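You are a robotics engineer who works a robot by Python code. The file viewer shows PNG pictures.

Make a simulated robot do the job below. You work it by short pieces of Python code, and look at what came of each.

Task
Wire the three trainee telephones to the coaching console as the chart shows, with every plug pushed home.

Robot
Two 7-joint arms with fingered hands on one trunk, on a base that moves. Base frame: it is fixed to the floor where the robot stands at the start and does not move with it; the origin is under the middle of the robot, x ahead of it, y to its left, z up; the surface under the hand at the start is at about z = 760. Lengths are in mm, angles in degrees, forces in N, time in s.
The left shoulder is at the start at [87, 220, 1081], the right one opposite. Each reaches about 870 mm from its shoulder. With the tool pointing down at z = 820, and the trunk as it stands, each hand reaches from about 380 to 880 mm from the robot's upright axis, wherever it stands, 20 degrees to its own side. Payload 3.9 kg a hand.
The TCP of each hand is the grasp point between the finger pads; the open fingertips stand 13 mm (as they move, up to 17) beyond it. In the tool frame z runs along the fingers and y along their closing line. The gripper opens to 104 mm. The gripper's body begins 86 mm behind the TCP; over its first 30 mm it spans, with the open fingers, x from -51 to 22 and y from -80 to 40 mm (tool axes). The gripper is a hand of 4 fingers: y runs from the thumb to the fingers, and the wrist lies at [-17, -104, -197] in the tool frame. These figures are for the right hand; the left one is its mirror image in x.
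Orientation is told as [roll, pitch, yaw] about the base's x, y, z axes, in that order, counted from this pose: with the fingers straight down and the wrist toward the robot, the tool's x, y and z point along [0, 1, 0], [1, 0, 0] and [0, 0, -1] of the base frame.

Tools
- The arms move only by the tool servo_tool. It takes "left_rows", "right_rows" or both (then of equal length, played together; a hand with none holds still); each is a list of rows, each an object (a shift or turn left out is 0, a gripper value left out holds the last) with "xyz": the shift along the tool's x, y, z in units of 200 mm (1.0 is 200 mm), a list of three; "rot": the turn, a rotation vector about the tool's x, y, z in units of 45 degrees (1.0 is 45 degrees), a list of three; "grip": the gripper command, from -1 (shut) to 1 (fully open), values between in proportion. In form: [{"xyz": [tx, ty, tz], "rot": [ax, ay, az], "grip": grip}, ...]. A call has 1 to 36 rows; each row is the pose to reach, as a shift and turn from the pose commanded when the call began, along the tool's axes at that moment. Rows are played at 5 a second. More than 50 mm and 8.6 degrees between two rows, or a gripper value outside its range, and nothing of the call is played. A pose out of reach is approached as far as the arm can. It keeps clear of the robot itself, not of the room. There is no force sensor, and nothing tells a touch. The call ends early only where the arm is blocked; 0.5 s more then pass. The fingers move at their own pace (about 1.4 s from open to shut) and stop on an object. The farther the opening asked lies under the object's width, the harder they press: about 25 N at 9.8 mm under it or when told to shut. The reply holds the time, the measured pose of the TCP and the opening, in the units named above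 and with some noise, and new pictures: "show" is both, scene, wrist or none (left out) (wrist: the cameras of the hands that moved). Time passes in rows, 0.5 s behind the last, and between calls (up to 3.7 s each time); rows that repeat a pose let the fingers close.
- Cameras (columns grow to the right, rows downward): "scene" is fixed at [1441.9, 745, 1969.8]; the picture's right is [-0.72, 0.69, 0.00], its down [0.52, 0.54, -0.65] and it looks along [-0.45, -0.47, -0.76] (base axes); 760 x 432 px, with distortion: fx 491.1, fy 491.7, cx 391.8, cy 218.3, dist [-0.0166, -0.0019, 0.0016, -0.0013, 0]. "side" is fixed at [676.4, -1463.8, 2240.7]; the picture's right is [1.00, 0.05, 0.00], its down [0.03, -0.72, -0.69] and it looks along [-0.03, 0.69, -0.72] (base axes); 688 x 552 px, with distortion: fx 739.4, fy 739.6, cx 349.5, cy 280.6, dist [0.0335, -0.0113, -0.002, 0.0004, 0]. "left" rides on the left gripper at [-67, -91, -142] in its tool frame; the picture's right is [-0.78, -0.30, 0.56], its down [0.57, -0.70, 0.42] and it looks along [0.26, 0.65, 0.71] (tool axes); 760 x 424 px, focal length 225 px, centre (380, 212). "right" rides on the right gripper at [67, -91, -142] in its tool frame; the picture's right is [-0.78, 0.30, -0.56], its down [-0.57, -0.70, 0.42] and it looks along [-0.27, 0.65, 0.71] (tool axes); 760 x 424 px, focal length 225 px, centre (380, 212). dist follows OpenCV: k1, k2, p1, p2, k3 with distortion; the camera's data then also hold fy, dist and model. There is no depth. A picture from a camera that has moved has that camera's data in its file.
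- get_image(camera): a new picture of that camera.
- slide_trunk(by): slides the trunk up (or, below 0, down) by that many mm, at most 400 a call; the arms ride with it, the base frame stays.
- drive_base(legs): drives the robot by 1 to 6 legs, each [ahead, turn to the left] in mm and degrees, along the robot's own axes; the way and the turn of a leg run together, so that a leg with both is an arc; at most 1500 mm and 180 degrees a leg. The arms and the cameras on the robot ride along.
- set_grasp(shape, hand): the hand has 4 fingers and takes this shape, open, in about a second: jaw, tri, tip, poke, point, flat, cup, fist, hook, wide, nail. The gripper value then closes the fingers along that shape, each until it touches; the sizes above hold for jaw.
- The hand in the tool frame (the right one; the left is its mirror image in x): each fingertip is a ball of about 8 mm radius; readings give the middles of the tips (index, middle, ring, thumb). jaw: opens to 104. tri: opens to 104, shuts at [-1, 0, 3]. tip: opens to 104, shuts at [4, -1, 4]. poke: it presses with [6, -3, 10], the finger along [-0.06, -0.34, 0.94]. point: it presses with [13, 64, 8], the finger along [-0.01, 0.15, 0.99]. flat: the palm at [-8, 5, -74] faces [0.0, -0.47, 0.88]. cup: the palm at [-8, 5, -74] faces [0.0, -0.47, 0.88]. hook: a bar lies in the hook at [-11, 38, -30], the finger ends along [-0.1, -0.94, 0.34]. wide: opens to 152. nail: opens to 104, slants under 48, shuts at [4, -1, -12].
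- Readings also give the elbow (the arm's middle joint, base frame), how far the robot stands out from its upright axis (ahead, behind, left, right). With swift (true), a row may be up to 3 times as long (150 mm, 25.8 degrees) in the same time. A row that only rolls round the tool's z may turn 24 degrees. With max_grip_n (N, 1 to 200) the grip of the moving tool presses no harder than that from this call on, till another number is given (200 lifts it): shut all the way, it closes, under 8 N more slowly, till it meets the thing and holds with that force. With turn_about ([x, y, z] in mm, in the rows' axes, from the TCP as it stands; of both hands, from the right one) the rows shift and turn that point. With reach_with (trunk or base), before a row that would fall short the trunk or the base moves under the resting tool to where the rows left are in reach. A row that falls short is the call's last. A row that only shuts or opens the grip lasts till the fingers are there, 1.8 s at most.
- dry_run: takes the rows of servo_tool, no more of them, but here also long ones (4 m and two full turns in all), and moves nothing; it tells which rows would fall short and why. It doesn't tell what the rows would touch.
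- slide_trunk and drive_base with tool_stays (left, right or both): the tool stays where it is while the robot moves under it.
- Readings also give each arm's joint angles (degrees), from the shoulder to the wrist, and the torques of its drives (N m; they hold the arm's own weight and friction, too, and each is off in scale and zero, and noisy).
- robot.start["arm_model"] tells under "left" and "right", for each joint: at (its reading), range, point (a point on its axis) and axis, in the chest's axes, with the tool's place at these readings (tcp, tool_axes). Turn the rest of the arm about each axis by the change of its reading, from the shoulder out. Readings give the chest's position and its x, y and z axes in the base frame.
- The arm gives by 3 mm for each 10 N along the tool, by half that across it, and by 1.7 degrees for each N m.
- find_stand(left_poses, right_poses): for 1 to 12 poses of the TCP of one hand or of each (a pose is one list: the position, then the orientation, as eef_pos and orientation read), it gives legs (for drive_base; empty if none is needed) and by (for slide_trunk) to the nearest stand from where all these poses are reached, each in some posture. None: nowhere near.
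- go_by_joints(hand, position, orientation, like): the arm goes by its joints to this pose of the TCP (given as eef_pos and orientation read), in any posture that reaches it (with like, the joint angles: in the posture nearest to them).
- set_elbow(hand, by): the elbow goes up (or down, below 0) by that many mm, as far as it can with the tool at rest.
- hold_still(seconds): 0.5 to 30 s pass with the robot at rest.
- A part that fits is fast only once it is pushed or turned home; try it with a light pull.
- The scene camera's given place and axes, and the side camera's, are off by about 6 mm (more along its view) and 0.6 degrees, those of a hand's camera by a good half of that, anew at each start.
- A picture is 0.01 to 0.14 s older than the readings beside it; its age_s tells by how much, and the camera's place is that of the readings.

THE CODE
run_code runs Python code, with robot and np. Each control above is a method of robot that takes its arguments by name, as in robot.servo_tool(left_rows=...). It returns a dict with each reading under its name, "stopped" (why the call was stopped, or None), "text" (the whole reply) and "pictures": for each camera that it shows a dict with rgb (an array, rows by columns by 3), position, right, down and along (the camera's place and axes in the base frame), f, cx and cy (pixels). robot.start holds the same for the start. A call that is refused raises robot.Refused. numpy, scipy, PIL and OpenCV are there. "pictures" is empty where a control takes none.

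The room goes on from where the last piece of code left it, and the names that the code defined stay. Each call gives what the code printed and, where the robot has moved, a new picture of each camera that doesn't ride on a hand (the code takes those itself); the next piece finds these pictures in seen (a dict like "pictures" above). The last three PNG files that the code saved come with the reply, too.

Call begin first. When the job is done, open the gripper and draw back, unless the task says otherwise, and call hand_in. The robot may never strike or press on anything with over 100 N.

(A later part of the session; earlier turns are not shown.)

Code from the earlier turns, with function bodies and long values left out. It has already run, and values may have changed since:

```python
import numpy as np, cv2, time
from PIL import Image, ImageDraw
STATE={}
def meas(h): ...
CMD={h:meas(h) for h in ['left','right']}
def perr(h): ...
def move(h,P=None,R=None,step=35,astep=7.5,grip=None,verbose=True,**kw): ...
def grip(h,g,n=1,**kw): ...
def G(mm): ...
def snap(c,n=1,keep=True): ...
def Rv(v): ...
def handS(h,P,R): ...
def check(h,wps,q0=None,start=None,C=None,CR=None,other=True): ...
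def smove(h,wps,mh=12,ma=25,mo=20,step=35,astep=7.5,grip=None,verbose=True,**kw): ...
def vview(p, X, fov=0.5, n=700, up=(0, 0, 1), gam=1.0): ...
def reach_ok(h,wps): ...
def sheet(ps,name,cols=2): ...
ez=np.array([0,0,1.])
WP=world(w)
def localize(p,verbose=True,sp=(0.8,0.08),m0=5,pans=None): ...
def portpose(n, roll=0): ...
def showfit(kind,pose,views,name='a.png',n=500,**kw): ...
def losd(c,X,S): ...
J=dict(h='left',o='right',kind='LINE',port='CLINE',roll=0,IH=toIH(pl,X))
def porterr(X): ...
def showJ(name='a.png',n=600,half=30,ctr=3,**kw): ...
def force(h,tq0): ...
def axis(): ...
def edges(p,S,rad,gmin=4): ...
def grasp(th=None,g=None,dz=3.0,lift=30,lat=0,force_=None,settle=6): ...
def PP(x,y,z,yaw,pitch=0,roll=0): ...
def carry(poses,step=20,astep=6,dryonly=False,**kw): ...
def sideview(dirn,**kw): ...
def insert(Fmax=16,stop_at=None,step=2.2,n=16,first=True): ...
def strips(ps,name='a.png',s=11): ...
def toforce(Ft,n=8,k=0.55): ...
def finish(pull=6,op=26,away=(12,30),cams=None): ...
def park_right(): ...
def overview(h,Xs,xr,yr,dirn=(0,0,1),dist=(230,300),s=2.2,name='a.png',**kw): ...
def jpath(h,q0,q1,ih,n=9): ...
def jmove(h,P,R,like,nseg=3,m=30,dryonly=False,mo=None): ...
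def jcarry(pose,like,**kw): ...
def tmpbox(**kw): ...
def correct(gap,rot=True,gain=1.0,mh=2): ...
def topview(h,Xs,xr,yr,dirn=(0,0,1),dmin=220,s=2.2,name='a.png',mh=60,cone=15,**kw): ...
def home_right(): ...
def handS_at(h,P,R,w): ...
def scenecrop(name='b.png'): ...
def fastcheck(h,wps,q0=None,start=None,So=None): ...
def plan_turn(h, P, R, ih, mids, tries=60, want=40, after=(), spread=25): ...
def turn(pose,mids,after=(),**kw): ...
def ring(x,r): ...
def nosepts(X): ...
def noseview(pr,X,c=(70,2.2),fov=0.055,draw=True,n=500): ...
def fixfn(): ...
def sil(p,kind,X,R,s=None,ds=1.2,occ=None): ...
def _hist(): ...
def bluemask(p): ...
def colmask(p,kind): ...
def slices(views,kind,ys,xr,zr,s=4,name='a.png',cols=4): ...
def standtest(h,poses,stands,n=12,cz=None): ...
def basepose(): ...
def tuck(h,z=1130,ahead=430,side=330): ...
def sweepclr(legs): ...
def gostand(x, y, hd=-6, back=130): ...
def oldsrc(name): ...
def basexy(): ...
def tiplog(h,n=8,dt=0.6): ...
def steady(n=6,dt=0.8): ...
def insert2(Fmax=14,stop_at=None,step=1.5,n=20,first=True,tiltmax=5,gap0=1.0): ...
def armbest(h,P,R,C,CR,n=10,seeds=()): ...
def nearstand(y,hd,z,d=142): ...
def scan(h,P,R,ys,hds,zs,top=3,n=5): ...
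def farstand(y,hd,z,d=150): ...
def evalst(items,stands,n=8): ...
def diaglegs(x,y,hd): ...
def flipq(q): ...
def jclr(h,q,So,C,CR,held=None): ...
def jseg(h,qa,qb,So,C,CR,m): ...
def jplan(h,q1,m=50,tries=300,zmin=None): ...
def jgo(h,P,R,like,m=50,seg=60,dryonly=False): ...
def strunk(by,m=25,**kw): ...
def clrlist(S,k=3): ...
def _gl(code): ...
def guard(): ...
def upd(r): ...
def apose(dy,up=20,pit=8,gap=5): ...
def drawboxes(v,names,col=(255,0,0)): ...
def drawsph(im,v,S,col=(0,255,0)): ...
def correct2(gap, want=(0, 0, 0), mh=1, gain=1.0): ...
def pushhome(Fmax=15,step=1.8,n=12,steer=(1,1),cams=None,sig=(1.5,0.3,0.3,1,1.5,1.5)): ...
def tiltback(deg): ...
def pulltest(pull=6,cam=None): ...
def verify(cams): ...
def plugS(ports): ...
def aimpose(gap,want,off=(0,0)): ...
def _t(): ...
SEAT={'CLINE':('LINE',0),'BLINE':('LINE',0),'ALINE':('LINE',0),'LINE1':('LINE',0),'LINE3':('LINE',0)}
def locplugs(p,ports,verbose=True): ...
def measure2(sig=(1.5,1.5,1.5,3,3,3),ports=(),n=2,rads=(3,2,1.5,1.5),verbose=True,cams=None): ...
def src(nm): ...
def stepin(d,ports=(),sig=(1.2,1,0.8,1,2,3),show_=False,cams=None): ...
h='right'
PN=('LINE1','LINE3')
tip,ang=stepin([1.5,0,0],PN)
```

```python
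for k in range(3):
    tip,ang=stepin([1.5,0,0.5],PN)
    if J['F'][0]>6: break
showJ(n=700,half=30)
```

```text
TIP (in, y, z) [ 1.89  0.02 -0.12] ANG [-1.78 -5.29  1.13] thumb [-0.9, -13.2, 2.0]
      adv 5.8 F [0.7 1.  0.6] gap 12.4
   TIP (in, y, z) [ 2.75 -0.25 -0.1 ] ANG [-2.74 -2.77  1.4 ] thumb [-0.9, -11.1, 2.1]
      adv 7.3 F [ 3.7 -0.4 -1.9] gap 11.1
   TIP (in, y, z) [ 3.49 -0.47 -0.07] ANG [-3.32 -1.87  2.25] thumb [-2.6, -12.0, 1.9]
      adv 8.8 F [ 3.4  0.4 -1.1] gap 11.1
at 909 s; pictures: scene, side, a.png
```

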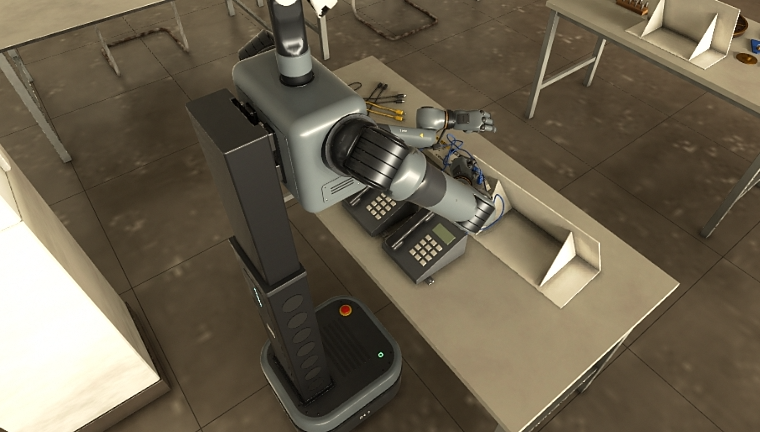

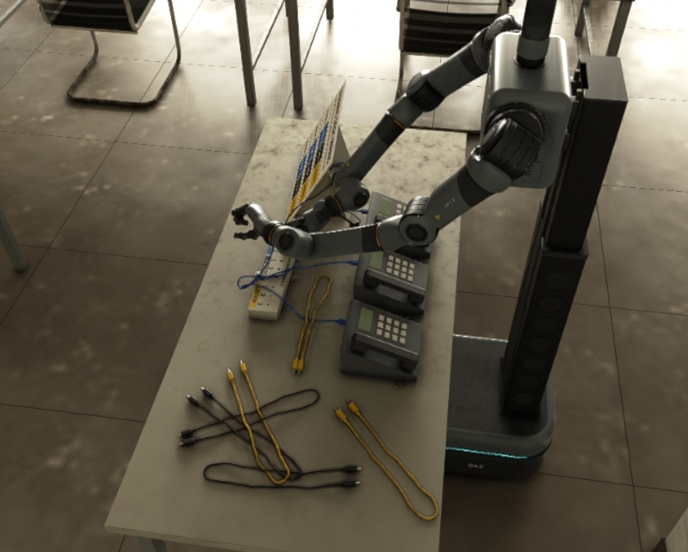

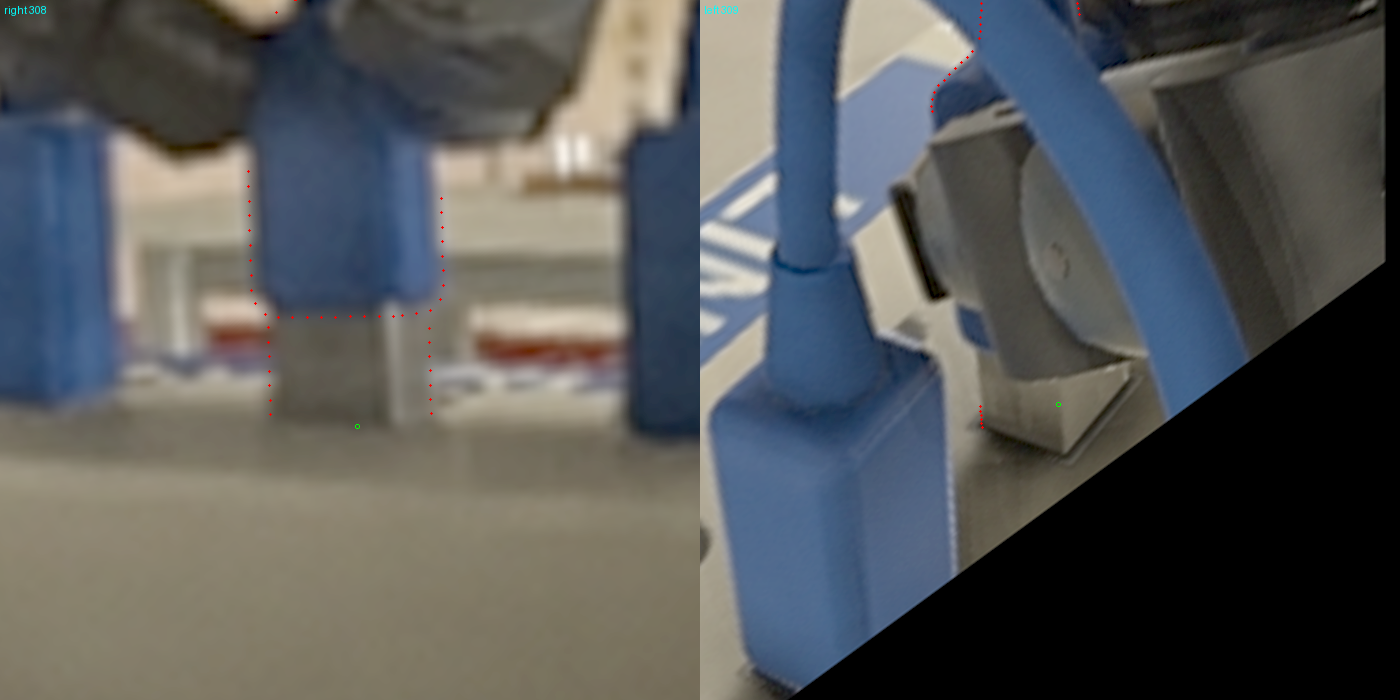

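```python
for k in range(3):
    lat=np.clip(np.radians([ang[2],-ang[1]])*20*0.6,-0.7,0.7)
    tip,ang=stepin([1.5,*lat],PN)
    if J['F'][0]>9 or np.linalg.norm(ang[1:])>6: break
showJ(n=700,half=30); print(np.array(STATE['right_fingertips']))
```

```text
TIP (in, y, z) [ 3.89 -0.38 -0.49] ANG [-3.81 -0.8   2.27] thumb [-2.6, -12.0, 1.9]
      adv 10.3 F [ 5.2  1.1 -1.1] gap 11.0
   TIP (in, y, z) [ 6.1  -0.36 -0.37] ANG [-4.3  -1.08  1.03] thumb [-0.7, -12.1, 2.1]
      adv 11.8 F [ 4.1  1.4 -0.6] gap 10.7
   TIP (in, y, z) [ 6.75 -0.02  0.48] ANG [-4.74 -1.4   1.46] thumb [-0.7, -12.1, 2.1]
      adv 13.3 F [ 6.6  1.3 -1.4] gap 10.7
[[  8.4  10.9   3.9]
 [-11.3  -2.5 -57.5]
 [-30.1  -4.9 -65.4]
 [ -0.7 -12.1   2.1]]
at 912 s; pictures: scene, side, a.png
```

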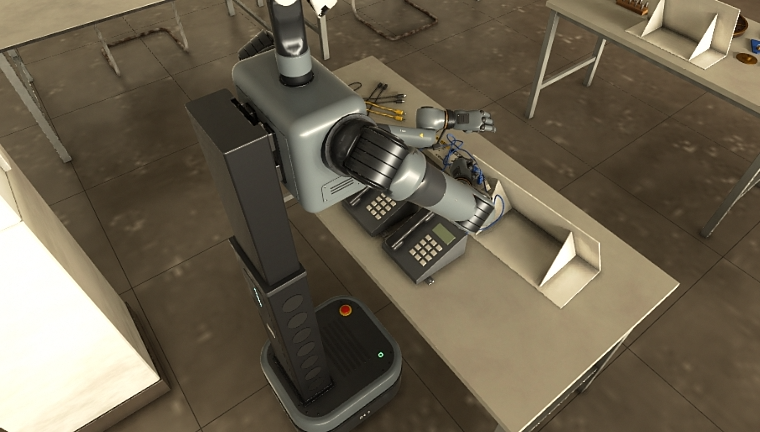

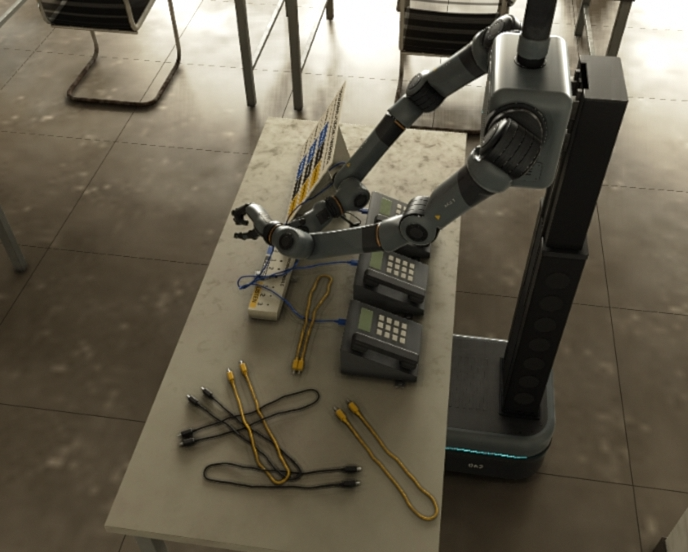

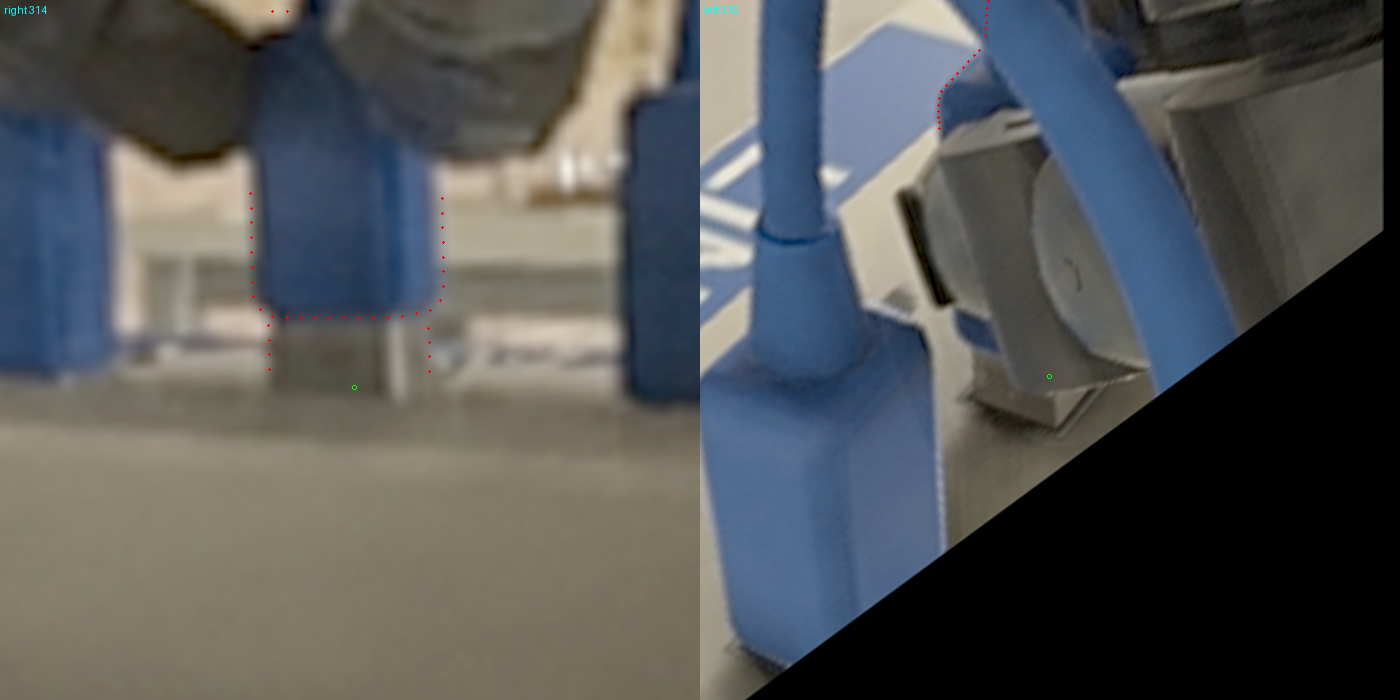

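```python
grip('right',-1,2,max_grip_n=20)
for k in range(4):
    lat=np.clip(np.radians([ang[2],-ang[1]])*20*0.6,-0.7,0.7)
    tip,ang=stepin([1.6,*lat],PN)
    if J['F'][0]>15 or np.linalg.norm(ang[1:])>6: break
showJ(n=700,half=36); print(np.array(STATE['right_fingertips']))
```

```text
TIP (in, y, z) [ 7.39 -0.29  0.29] ANG [-5.03 -0.61  1.47] thumb [-1.2, -11.2, 1.7]
      adv 14.9 F [ 8.3  1.4 -1.8] gap 10.6
   TIP (in, y, z) [ 8.01 -0.22 -0.01] ANG [-5.22  0.02  2.09] thumb [-2.4, -10.9, 1.6]
      adv 16.5 F [ 9.9  1.6 -2. ] gap 10.6
   TIP (in, y, z) [ 8.32 -0.24  0.1 ] ANG [-5.59  0.1   2.52] thumb [-2.4, -10.9, 1.6]
      adv 18.1 F [11.8  1.1 -2.7] gap 10.2
   TIP (in, y, z) [ 8.93 -0.29 -0.22] ANG [-5.8   0.53  2.02] thumb [-1.3, -10.7, 2.5]
      adv 19.7 F [13.5  1.3 -3.1] gap 11.0
[[  8.4  12.7   3.5]
 [-11.3  -2.5 -57.5]
 [-30.1  -4.9 -65.4]
 [ -1.3 -10.7   2.5]]
at 918 s; pictures: scene, side, a.png
```

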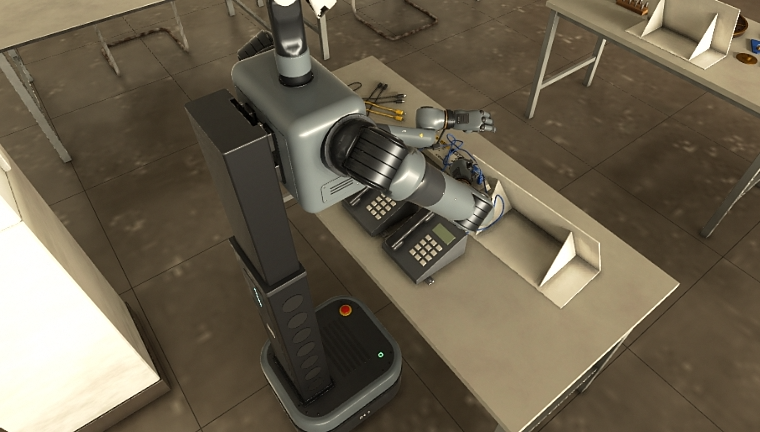

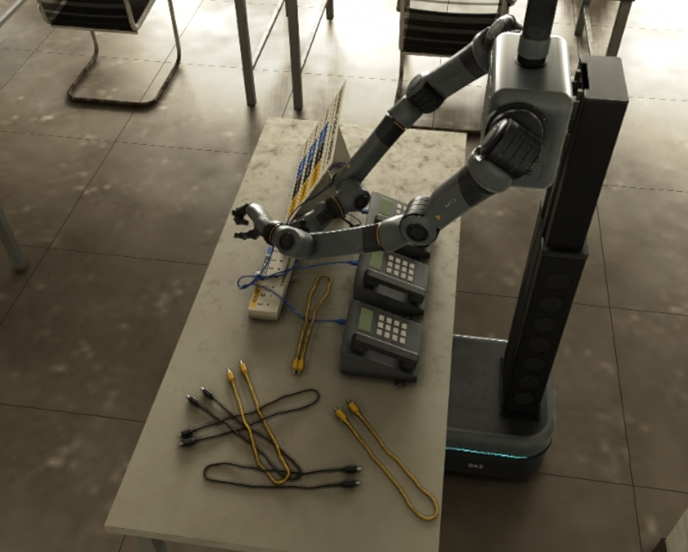

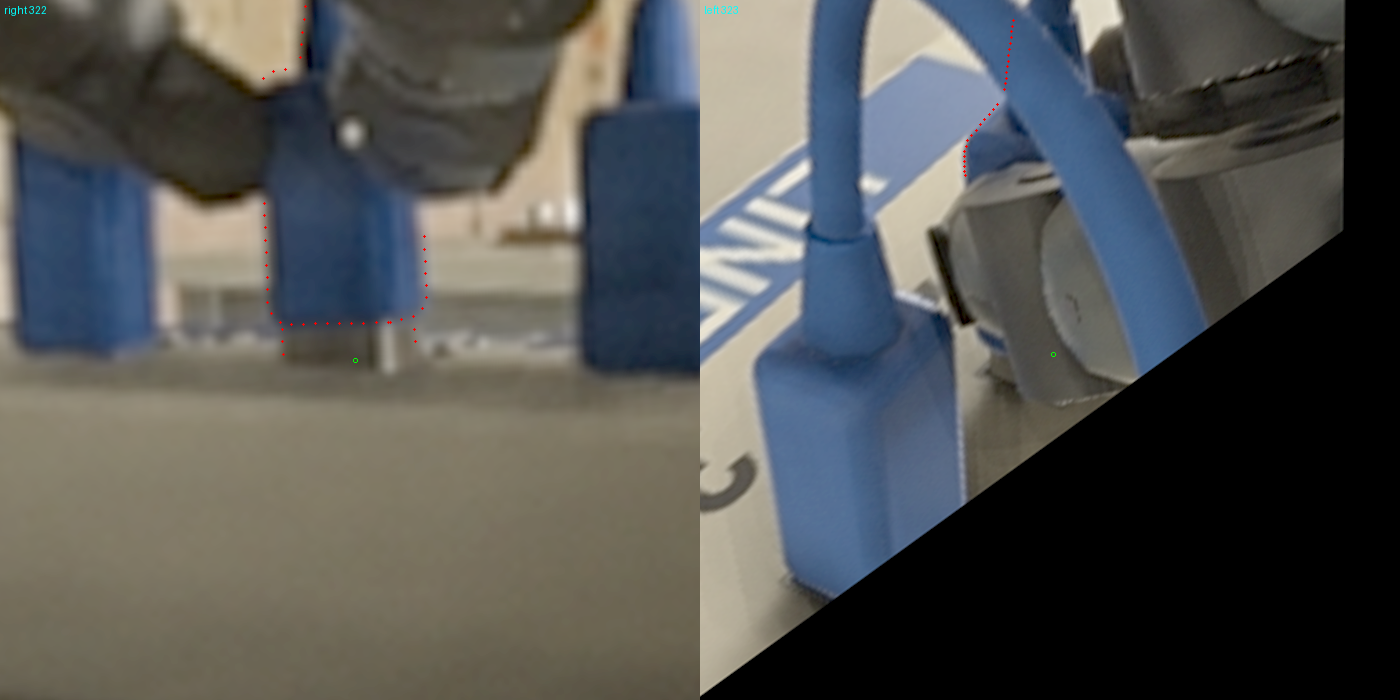

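```python
for k in range(3):
    lat=np.clip(np.radians([ang[2],-ang[1]])*20*0.6,-0.7,0.7)
    Fp=J['F'][0]
    tip,ang=stepin([1.5,*lat],PN,sig=(2.5,0.5,0.5,1,1.5,1.5))
    if J['F'][0]>17 or np.linalg.norm(ang[1:])>6 or tip[0]>12: break
showJ(n=700,half=36); print(np.array(STATE['right_fingertips']))
```

```text
TIP (in, y, z) [11.59  0.   -0.54] ANG [-6.22  1.03  0.59] thumb [-1.3, -10.7, 2.5]
      adv 21.2 F [10.6  1.1 -2.2] gap 11.0
   TIP (in, y, z) [12.65 -0.73 -1.41] ANG [-6.6   1.65 -0.79] thumb [-1.3, -10.7, 2.5]
      adv 22.7 F [11.9  0.7 -2.2] gap 11.0
[[  7.5  11.3   4.1]
 [-11.3  -2.5 -57.5]
 [-30.1  -4.9 -65.4]
 [ -1.3 -10.7   2.5]]
at 920 s; pictures: scene, side, a.png
```

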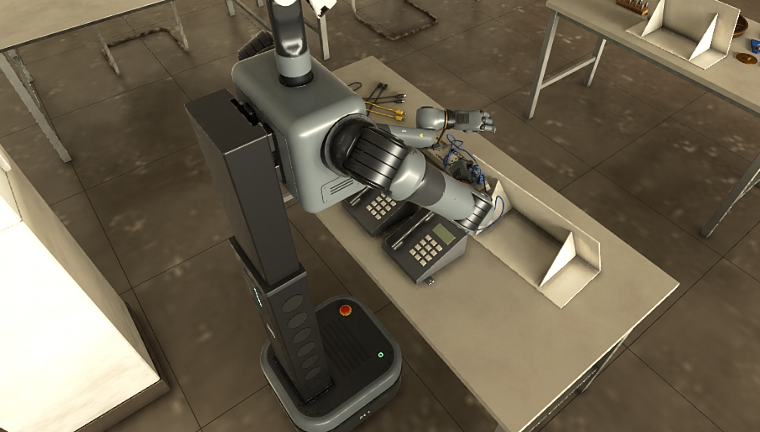

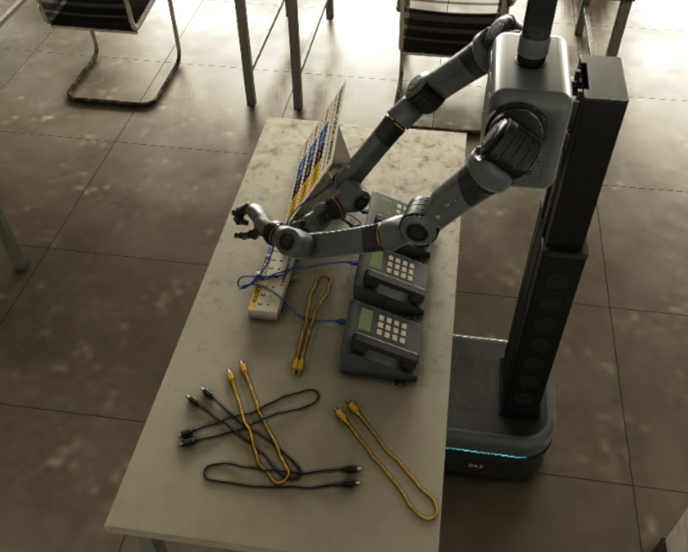

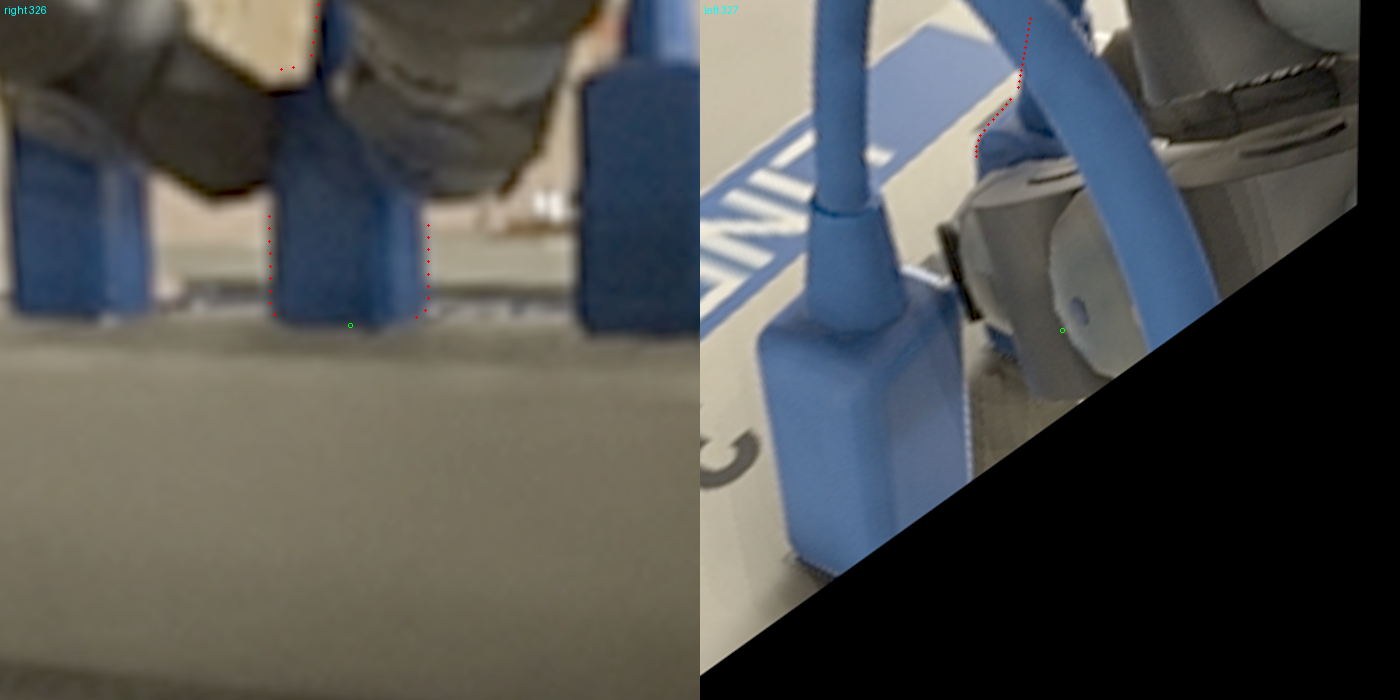

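```python
tip,ang=stepin([1.6,0,0],PN,sig=(1.5,0.4,0.4,1,1.5,1.5))
a=locplugs(localize(snap('right',2),False),PN,False)
F=toforce(0); upd(robot.hold_still(seconds=0.5)); F=toforce(-6); upd(robot.hold_still(seconds=0.5))
b=locplugs(localize(snap('right',2),False),PN,False); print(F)
F=toforce(-0.5); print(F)
Xp,Rp=portpose('LINE2',180)
sheet([vview(p,Xp+ez*14,0.5,600,0.55) for p in (a,b)],'a.png') if False else None
src('vview'); src('sheet'); src('showfit')
showfit('LINE',(Xp,Rp),[a,b],'a.png',n=650,half=40,gam=0.55)
```

```text
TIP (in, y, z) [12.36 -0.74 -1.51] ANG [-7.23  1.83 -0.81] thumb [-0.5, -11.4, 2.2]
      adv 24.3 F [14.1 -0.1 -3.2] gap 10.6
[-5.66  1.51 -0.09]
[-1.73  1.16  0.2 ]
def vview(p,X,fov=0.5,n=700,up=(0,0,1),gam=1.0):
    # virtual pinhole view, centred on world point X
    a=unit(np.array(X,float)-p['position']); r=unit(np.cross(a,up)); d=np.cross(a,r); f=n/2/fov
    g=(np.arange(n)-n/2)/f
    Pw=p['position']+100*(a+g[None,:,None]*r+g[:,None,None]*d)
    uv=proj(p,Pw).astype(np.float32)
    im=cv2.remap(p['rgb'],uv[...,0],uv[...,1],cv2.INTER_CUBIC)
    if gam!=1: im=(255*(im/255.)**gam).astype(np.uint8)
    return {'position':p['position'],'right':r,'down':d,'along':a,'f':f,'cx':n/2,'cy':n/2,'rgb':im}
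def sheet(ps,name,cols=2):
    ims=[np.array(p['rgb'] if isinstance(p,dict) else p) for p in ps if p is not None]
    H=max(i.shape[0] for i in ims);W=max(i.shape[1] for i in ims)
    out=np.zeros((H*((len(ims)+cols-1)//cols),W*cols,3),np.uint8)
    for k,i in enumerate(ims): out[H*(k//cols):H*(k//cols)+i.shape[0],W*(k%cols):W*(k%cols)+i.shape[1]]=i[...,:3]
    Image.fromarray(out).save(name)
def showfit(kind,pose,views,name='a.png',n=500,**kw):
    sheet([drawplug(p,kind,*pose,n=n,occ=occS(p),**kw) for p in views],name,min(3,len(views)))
at 927 s; pictures: scene, side, a.png
```

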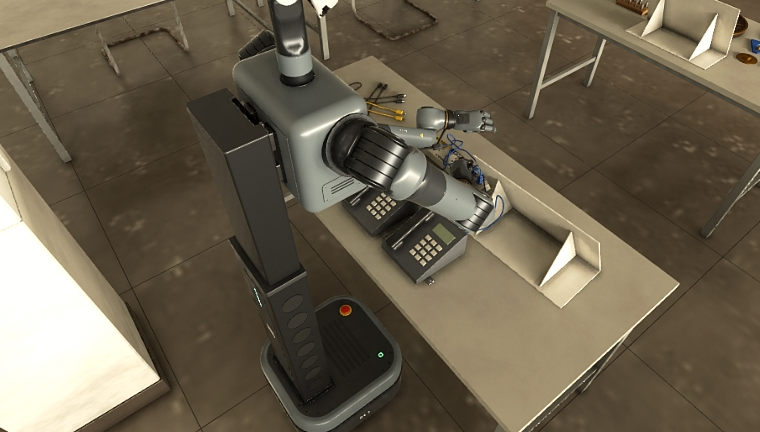

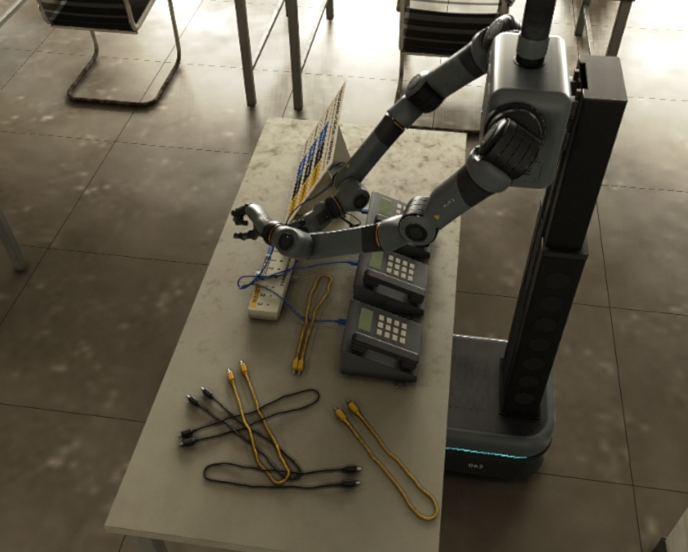

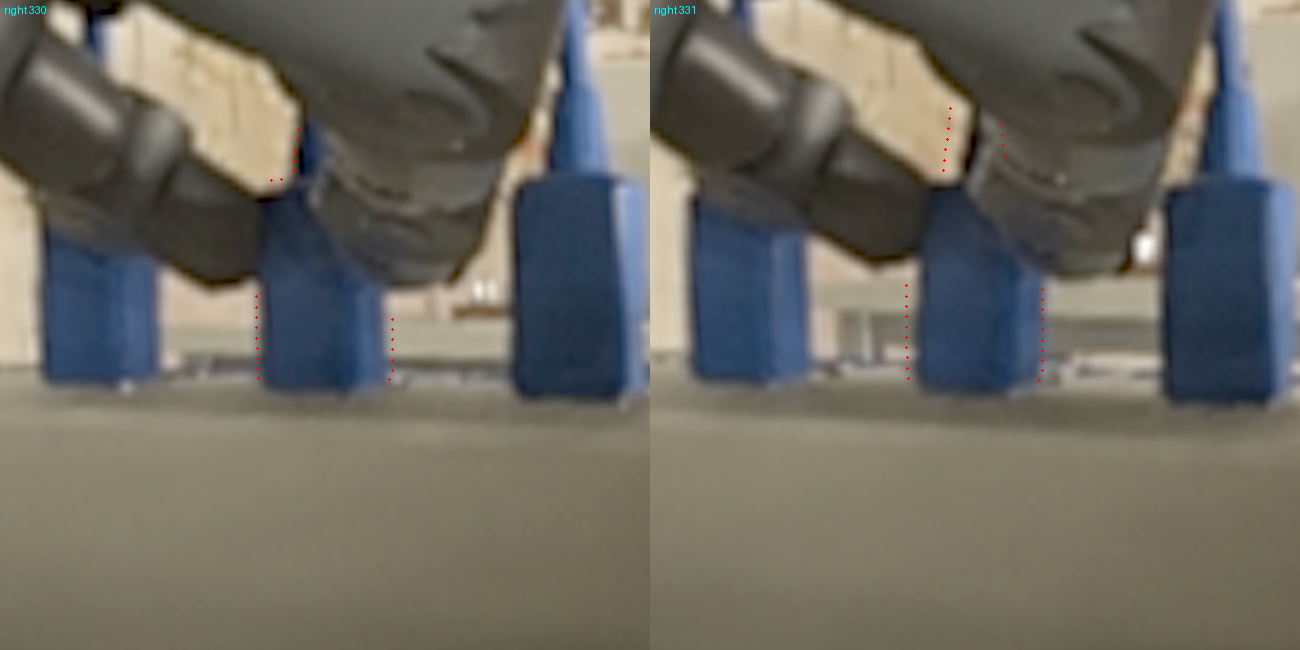

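```python
grip('right',G(19),2); upd(robot.hold_still(seconds=0.5))
print(STATE['right_finger_gap'],np.array(STATE['right_fingertips'])[[0,3]], Rp.T@force('right',J['tq0']))
pl=localize(snap('left',2)); pr=snap('right')
sheet([(255*(pl['rgb']/255.)**0.6).astype(np.uint8),(255*(pr['rgb']/255.)**0.6).astype(np.uint8)],'a.png',1)
Image.open('a.png').resize((1330,1484),Image.LANCZOS).save('a.png')
P,R=CMD['right']
for d in ([0,0,10],[5,0,15],[10,0,20],[15,-5,30],[20,-10,45],[25,-20,60],[25,-40,80]):
    print(d,clrlist(handS('right',P+np.array(d),R),4))
```

```text
21.7 [[  7.8  14.5   2.6]
 [  0.  -16.5   2.3]] [ 1.25  2.03 -2.07]
loc 332 left {'con': 5} out 0 med 0.11 d [ 0.03  0.44 -0.32 -0.01  0.02 -0.  ]
[0, 0, 10] [(0.9, 1, 'bLINE3'), (2.0, 1, 'pLINE3'), (2.2, 9, 'pLINE1'), (4.1, 9, 'bLINE1')]
[5, 0, 15] [(4.8, 1, 'bLINE3'), (6.7, 8, 'pLINE1'), (7.3, 0, 'pLINE3'), (7.4, 9, 'bLINE1')]
[10, 0, 20] [(7.8, 37, 'phA'), (9.3, 1, 'bLINE3'), (9.7, 8, 'bLINE1'), (11.7, 8, 'pLINE1')]
[15, -5, 30] [(2.3, 37, 'phA'), (11.4, 0, 'bLINE3'), (16.6, 8, 'bLINE1'), (21.3, 0, 'pLINE3')]
[20, -10, 45] [(-3.0, 37, 'phA'), (16.1, 37, 'hsA'), (16.6, 0, 'bLINE3'), (25.1, 8, 'bLINE1')]
[25, -20, 60] [(2.2, 37, 'phA'), (10.0, 37, 'hsA'), (29.2, 0, 'bLINE3'), (34.4, 34, 'chart')]
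[25, -40, 80] [(13.5, 37, 'hsA'), (21.0, 37, 'phA'), (36.2, 34, 'chart'), (46.4, 8, 'bLINE3')]
at 929 s; pictures: scene, side, a.png
```

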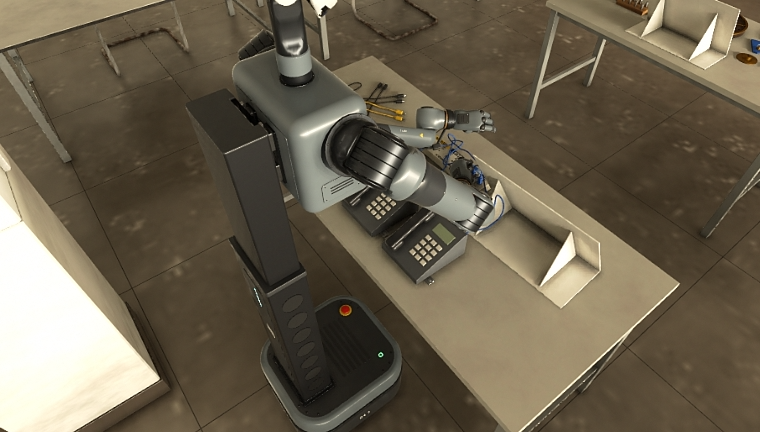

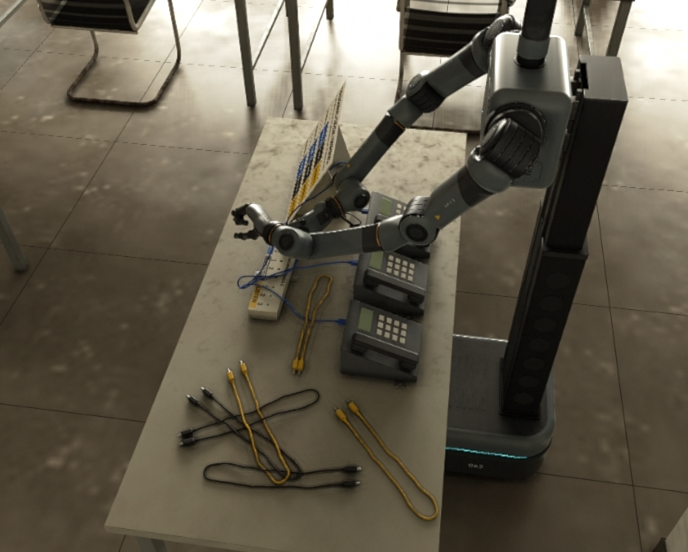

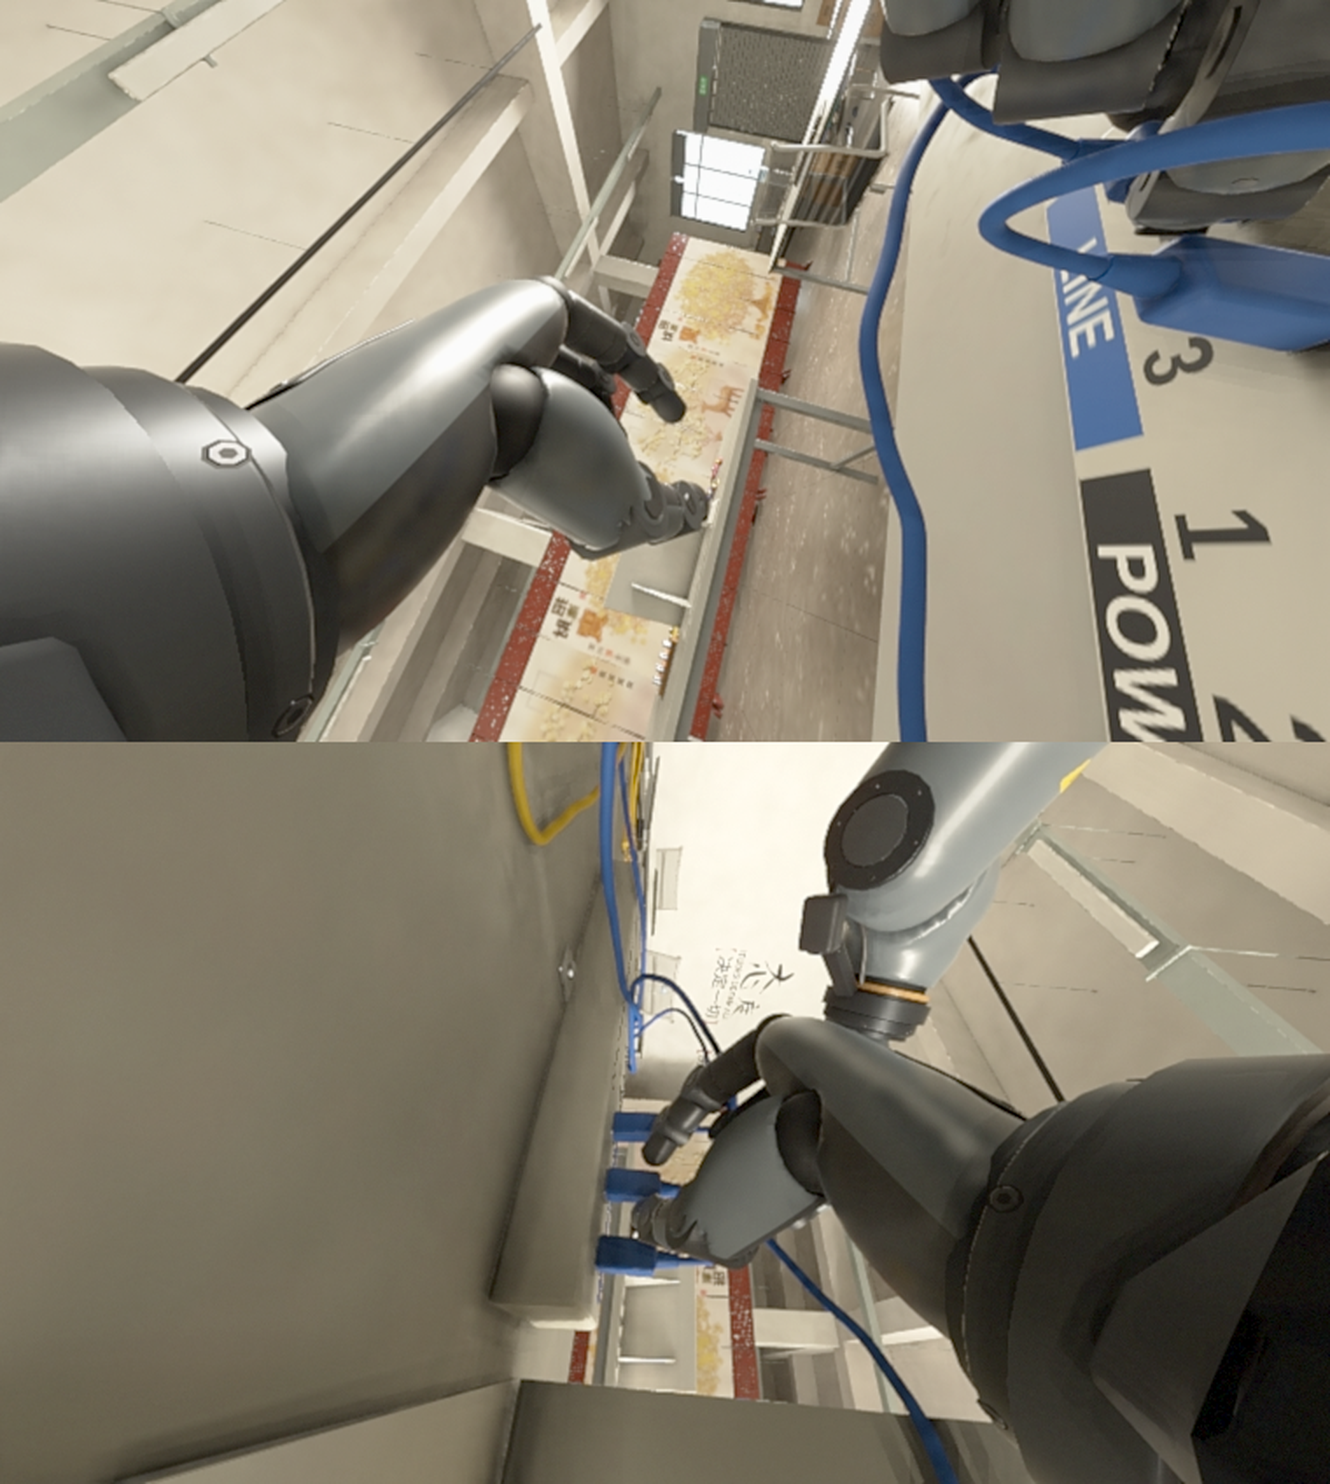

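```python
SEAT['LINE2']=('LINE',180)
P,R=CMD['left']; print(check('left',[(P+np.array([0,-30,60]),R),(P+np.array([0,-110,90]),R)]))
P,R=CMD['right']; Xp,Rp=portpose('LINE2',180); c=Xp+ez*21
def rp(d,tilt,roll):
    dR=Rv([0,0,roll])@Rv(list(-Rp[:,1]*tilt)); return c+np.array(d)+dR@(P-c),dR@R
for d,t,r in (([0,0,0],0,0),([2,0,10],2,0),([2,0,10],-2,0),([4,0,20],5,-2),([6,-2,32],8,-5),([15,-4,42],12,-8),([25,-15,55],16,-12),([30,-40,75],20,-15),([30,-60,110],20,-15)):
    print(d,t,r,clrlist(handS('right',*rp(d,t,r)),4))
```

```text
{'hand': (93.3, 36, 'bLINE3'), 'arm': (107.5, 7, 'hsB'), 'marg': 22, 'ikerr': np.float64(0.0), 'other': 60, 'self': 65, 'q': array([ 21.,  19., -12.,  61., -58.,  25.,  39.])}
[0, 0, 0] 0 0 [(-4.1, 1, 'pLINE3'), (-0.9, 9, 'pLINE1'), (0.9, 1, 'bLINE3'), (4.3, 9, 'bLINE1')]
[2, 0, 10] 2 0 [(2.3, 1, 'bLINE3'), (3.0, 1, 'pLINE3'), (3.4, 9, 'pLINE1'), (5.3, 9, 'bLINE1')]
[2, 0, 10] -2 0 [(2.5, 1, 'bLINE3'), (2.6, 1, 'pLINE3'), (3.0, 9, 'pLINE1'), (5.4, 9, 'bLINE1')]
[4, 0, 20] 5 -2 [(2.9, 1, 'bLINE3'), (7.2, 9, 'bLINE1'), (10.8, 8, 'pLINE1'), (11.0, 0, 'pLINE3')]
[6, -2, 32] 8 -5 [(2.7, 1, 'bLINE3'), (10.7, 8, 'bLINE1'), (11.0, 37, 'phA'), (15.7, 34, 'chart')]
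[15, -4, 42] 12 -8 [(11.8, 0, 'bLINE3'), (14.6, 34, 'chart'), (18.7, 8, 'bLINE1'), (20.1, 37, 'hsA')]
[25, -15, 55] 16 -12 [(21.0, 35, 'chart'), (23.8, 0, 'bLINE3'), (33.2, 37, 'hsA'), (38.4, 8, 'bLINE1')]
[30, -40, 75] 20 -15 [(34.4, 35, 'chart'), (45.8, 0, 'bLINE3'), (69.4, 8, 'bLINE1'), (69.5, 0, 'pLINE3')]
[30, -60, 110] 20 -15 [(57.5, 35, 'chart'), (78.8, 8, 'bLINE3'), (104.9, 8, 'pLINE3'), (105.1, 8, 'bLINE1')]
at 929 s; pictures: none, as the robot has not moved
```

```python
Pl,Rl=CMD['left']; smove('left',[(Pl+np.array([0,-30,50]),Rl),(Pl+np.array([-10,-80,60]),Rl)],verbose=False)
wp=[rp(*a) for a in (([2,0,10],1,0),([6,0,20],6,-2),([10,-1,32],10,-5),([17,-3,42],13,-8))]
print(check('right',wp),reach_ok('right',wp))
tq0=np.array(STATE['right_joint torques'])
for w in wp:
    move('right',*w,step=4,astep=2,verbose=False); print(force('right',tq0).round(1),perr('right'))
pl=localize(snap('left',2)); pr=localize(snap('right',2))
sheet([vview(p,WP['LINE2']+ez*50,0.8,700,gam=0.6) for p in (pl,pr)],'a.png',2)
```

```text
{'hand': (2.3, 1, 'bLINE3'), 'arm': (37.7, 9, 'phA'), 'marg': 50, 'ikerr': np.float64(0.3), 'other': 120, 'self': 142, 'q': array([ 28.,  28., -65.,  70., -59., -15.,  59.])} True
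[5.  0.5 3.7] (array([1.89, 0.37, 0.49]), array([0.23, 0.32, 0.21]))
[ 7.  -0.8  6. ] (array([0.15, 0.87, 0.52]), array([ 0.07, -0.12,  0.28]))
[14.1  0.4 11. ] (array([0.43, 0.71, 1.45]), array([-0.23,  0.16,  0.06]))
[13.9 -0.3 10.7] (array([0.54, 1.42, 1.57]), array([-0.12,  0.06,  0.1 ]))
loc 334 left {'con': 3} out 1 med 0.11 d [-0.25 -0.45  0.09 -0.06 -0.02 -0.03]
loc 335 right {'con': 8} out 1 med 0.14 d [-0.08 -0.12 -0.5   0.02  0.04  0.01]
at 935 s; pictures: scene, side, a.png
```

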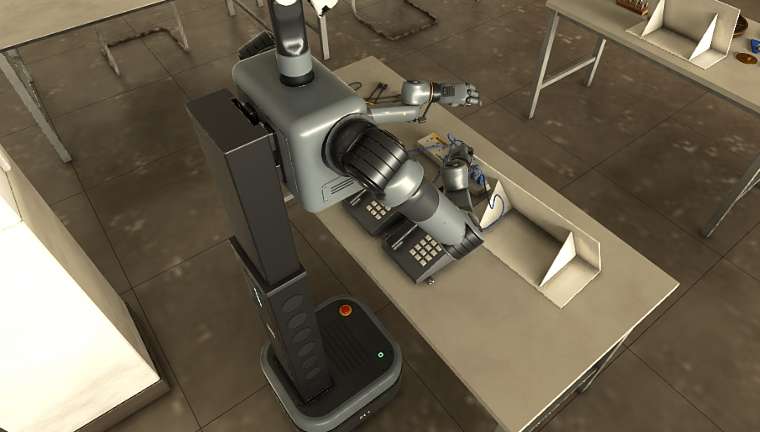

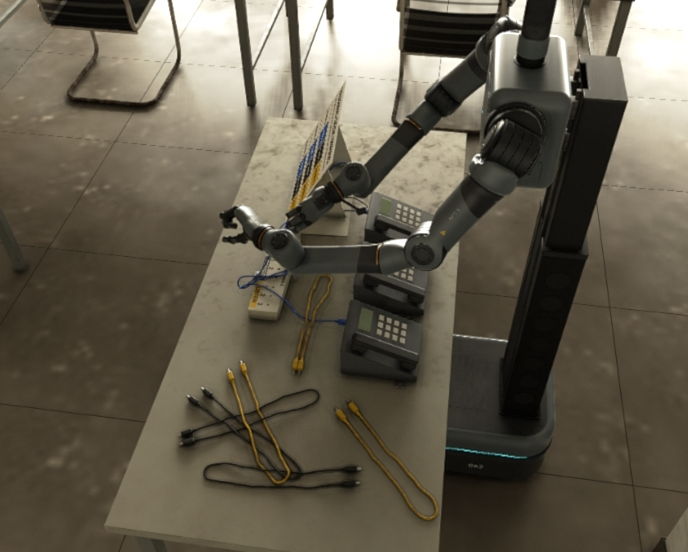

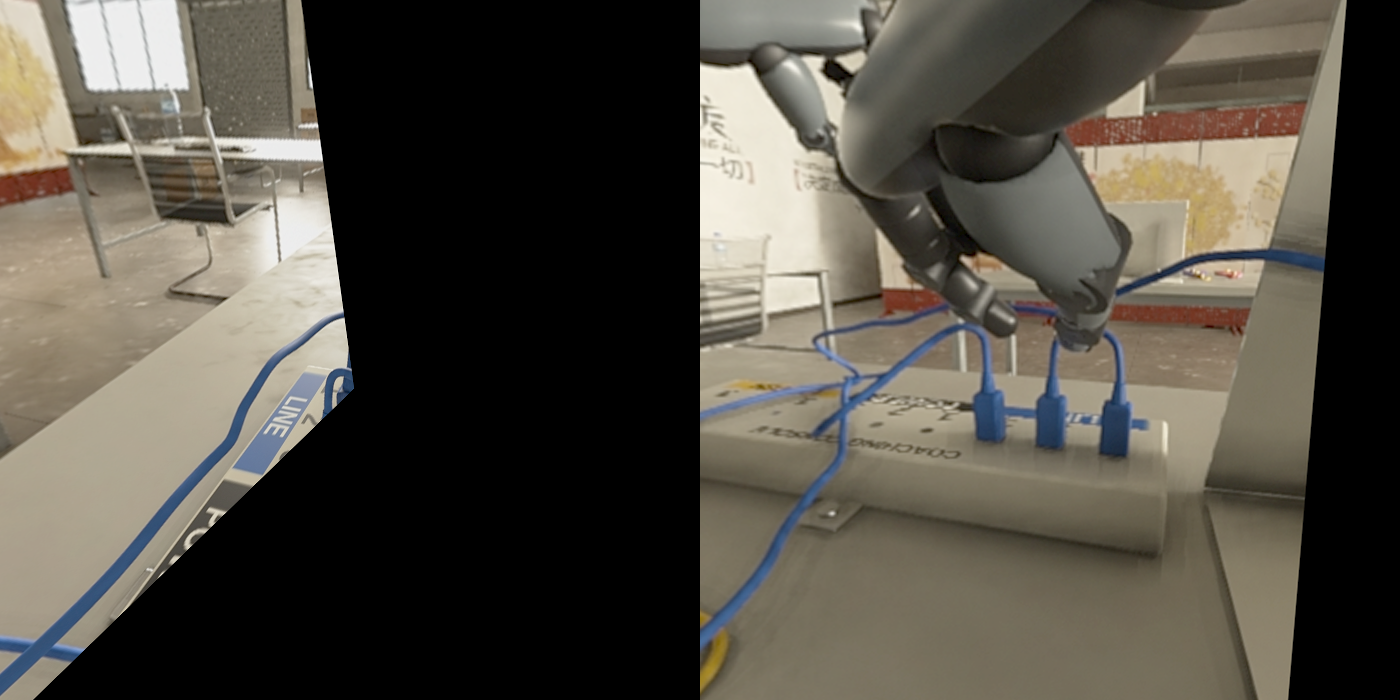

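```python
wp=[rp(*a) for a in (([30,-10,50],17,-12),([45,-25,60],20,-15))]
print(check('right',wp))
smove('right',wp,mh=8,step=6,astep=2.5,verbose=False)
verify(('right',))
pr=J['vs'][0]
sheet([vview(pr,WP['LINE2']+ez*50,0.9,700,gam=0.6),vview(pr,WP['LINE2']+ez*12,0.3,700,gam=0.6)],'b.png',2)
```

```text
{'hand': (16.9, 34, 'chart'), 'arm': (39.4, 9, 'chart'), 'marg': 53, 'ikerr': np.float64(0.2), 'other': 96, 'self': 153, 'q': array([ 34.,  31., -77.,  84., -30., -33.,  48.])}
fit LINE [(336, 33, 65)] dx [-0.36 -0.09 -0.05 -0.72  0.11 -0.89] sd [0.26 0.13 0.3  1.34 0.98 0.56] {}
SEATED gap -0.86 (array([12.13, -0.48, -0.09]), array([-0.72,  0.11, -0.89]))
at 938 s; pictures: scene, side, a.png, b.png
```

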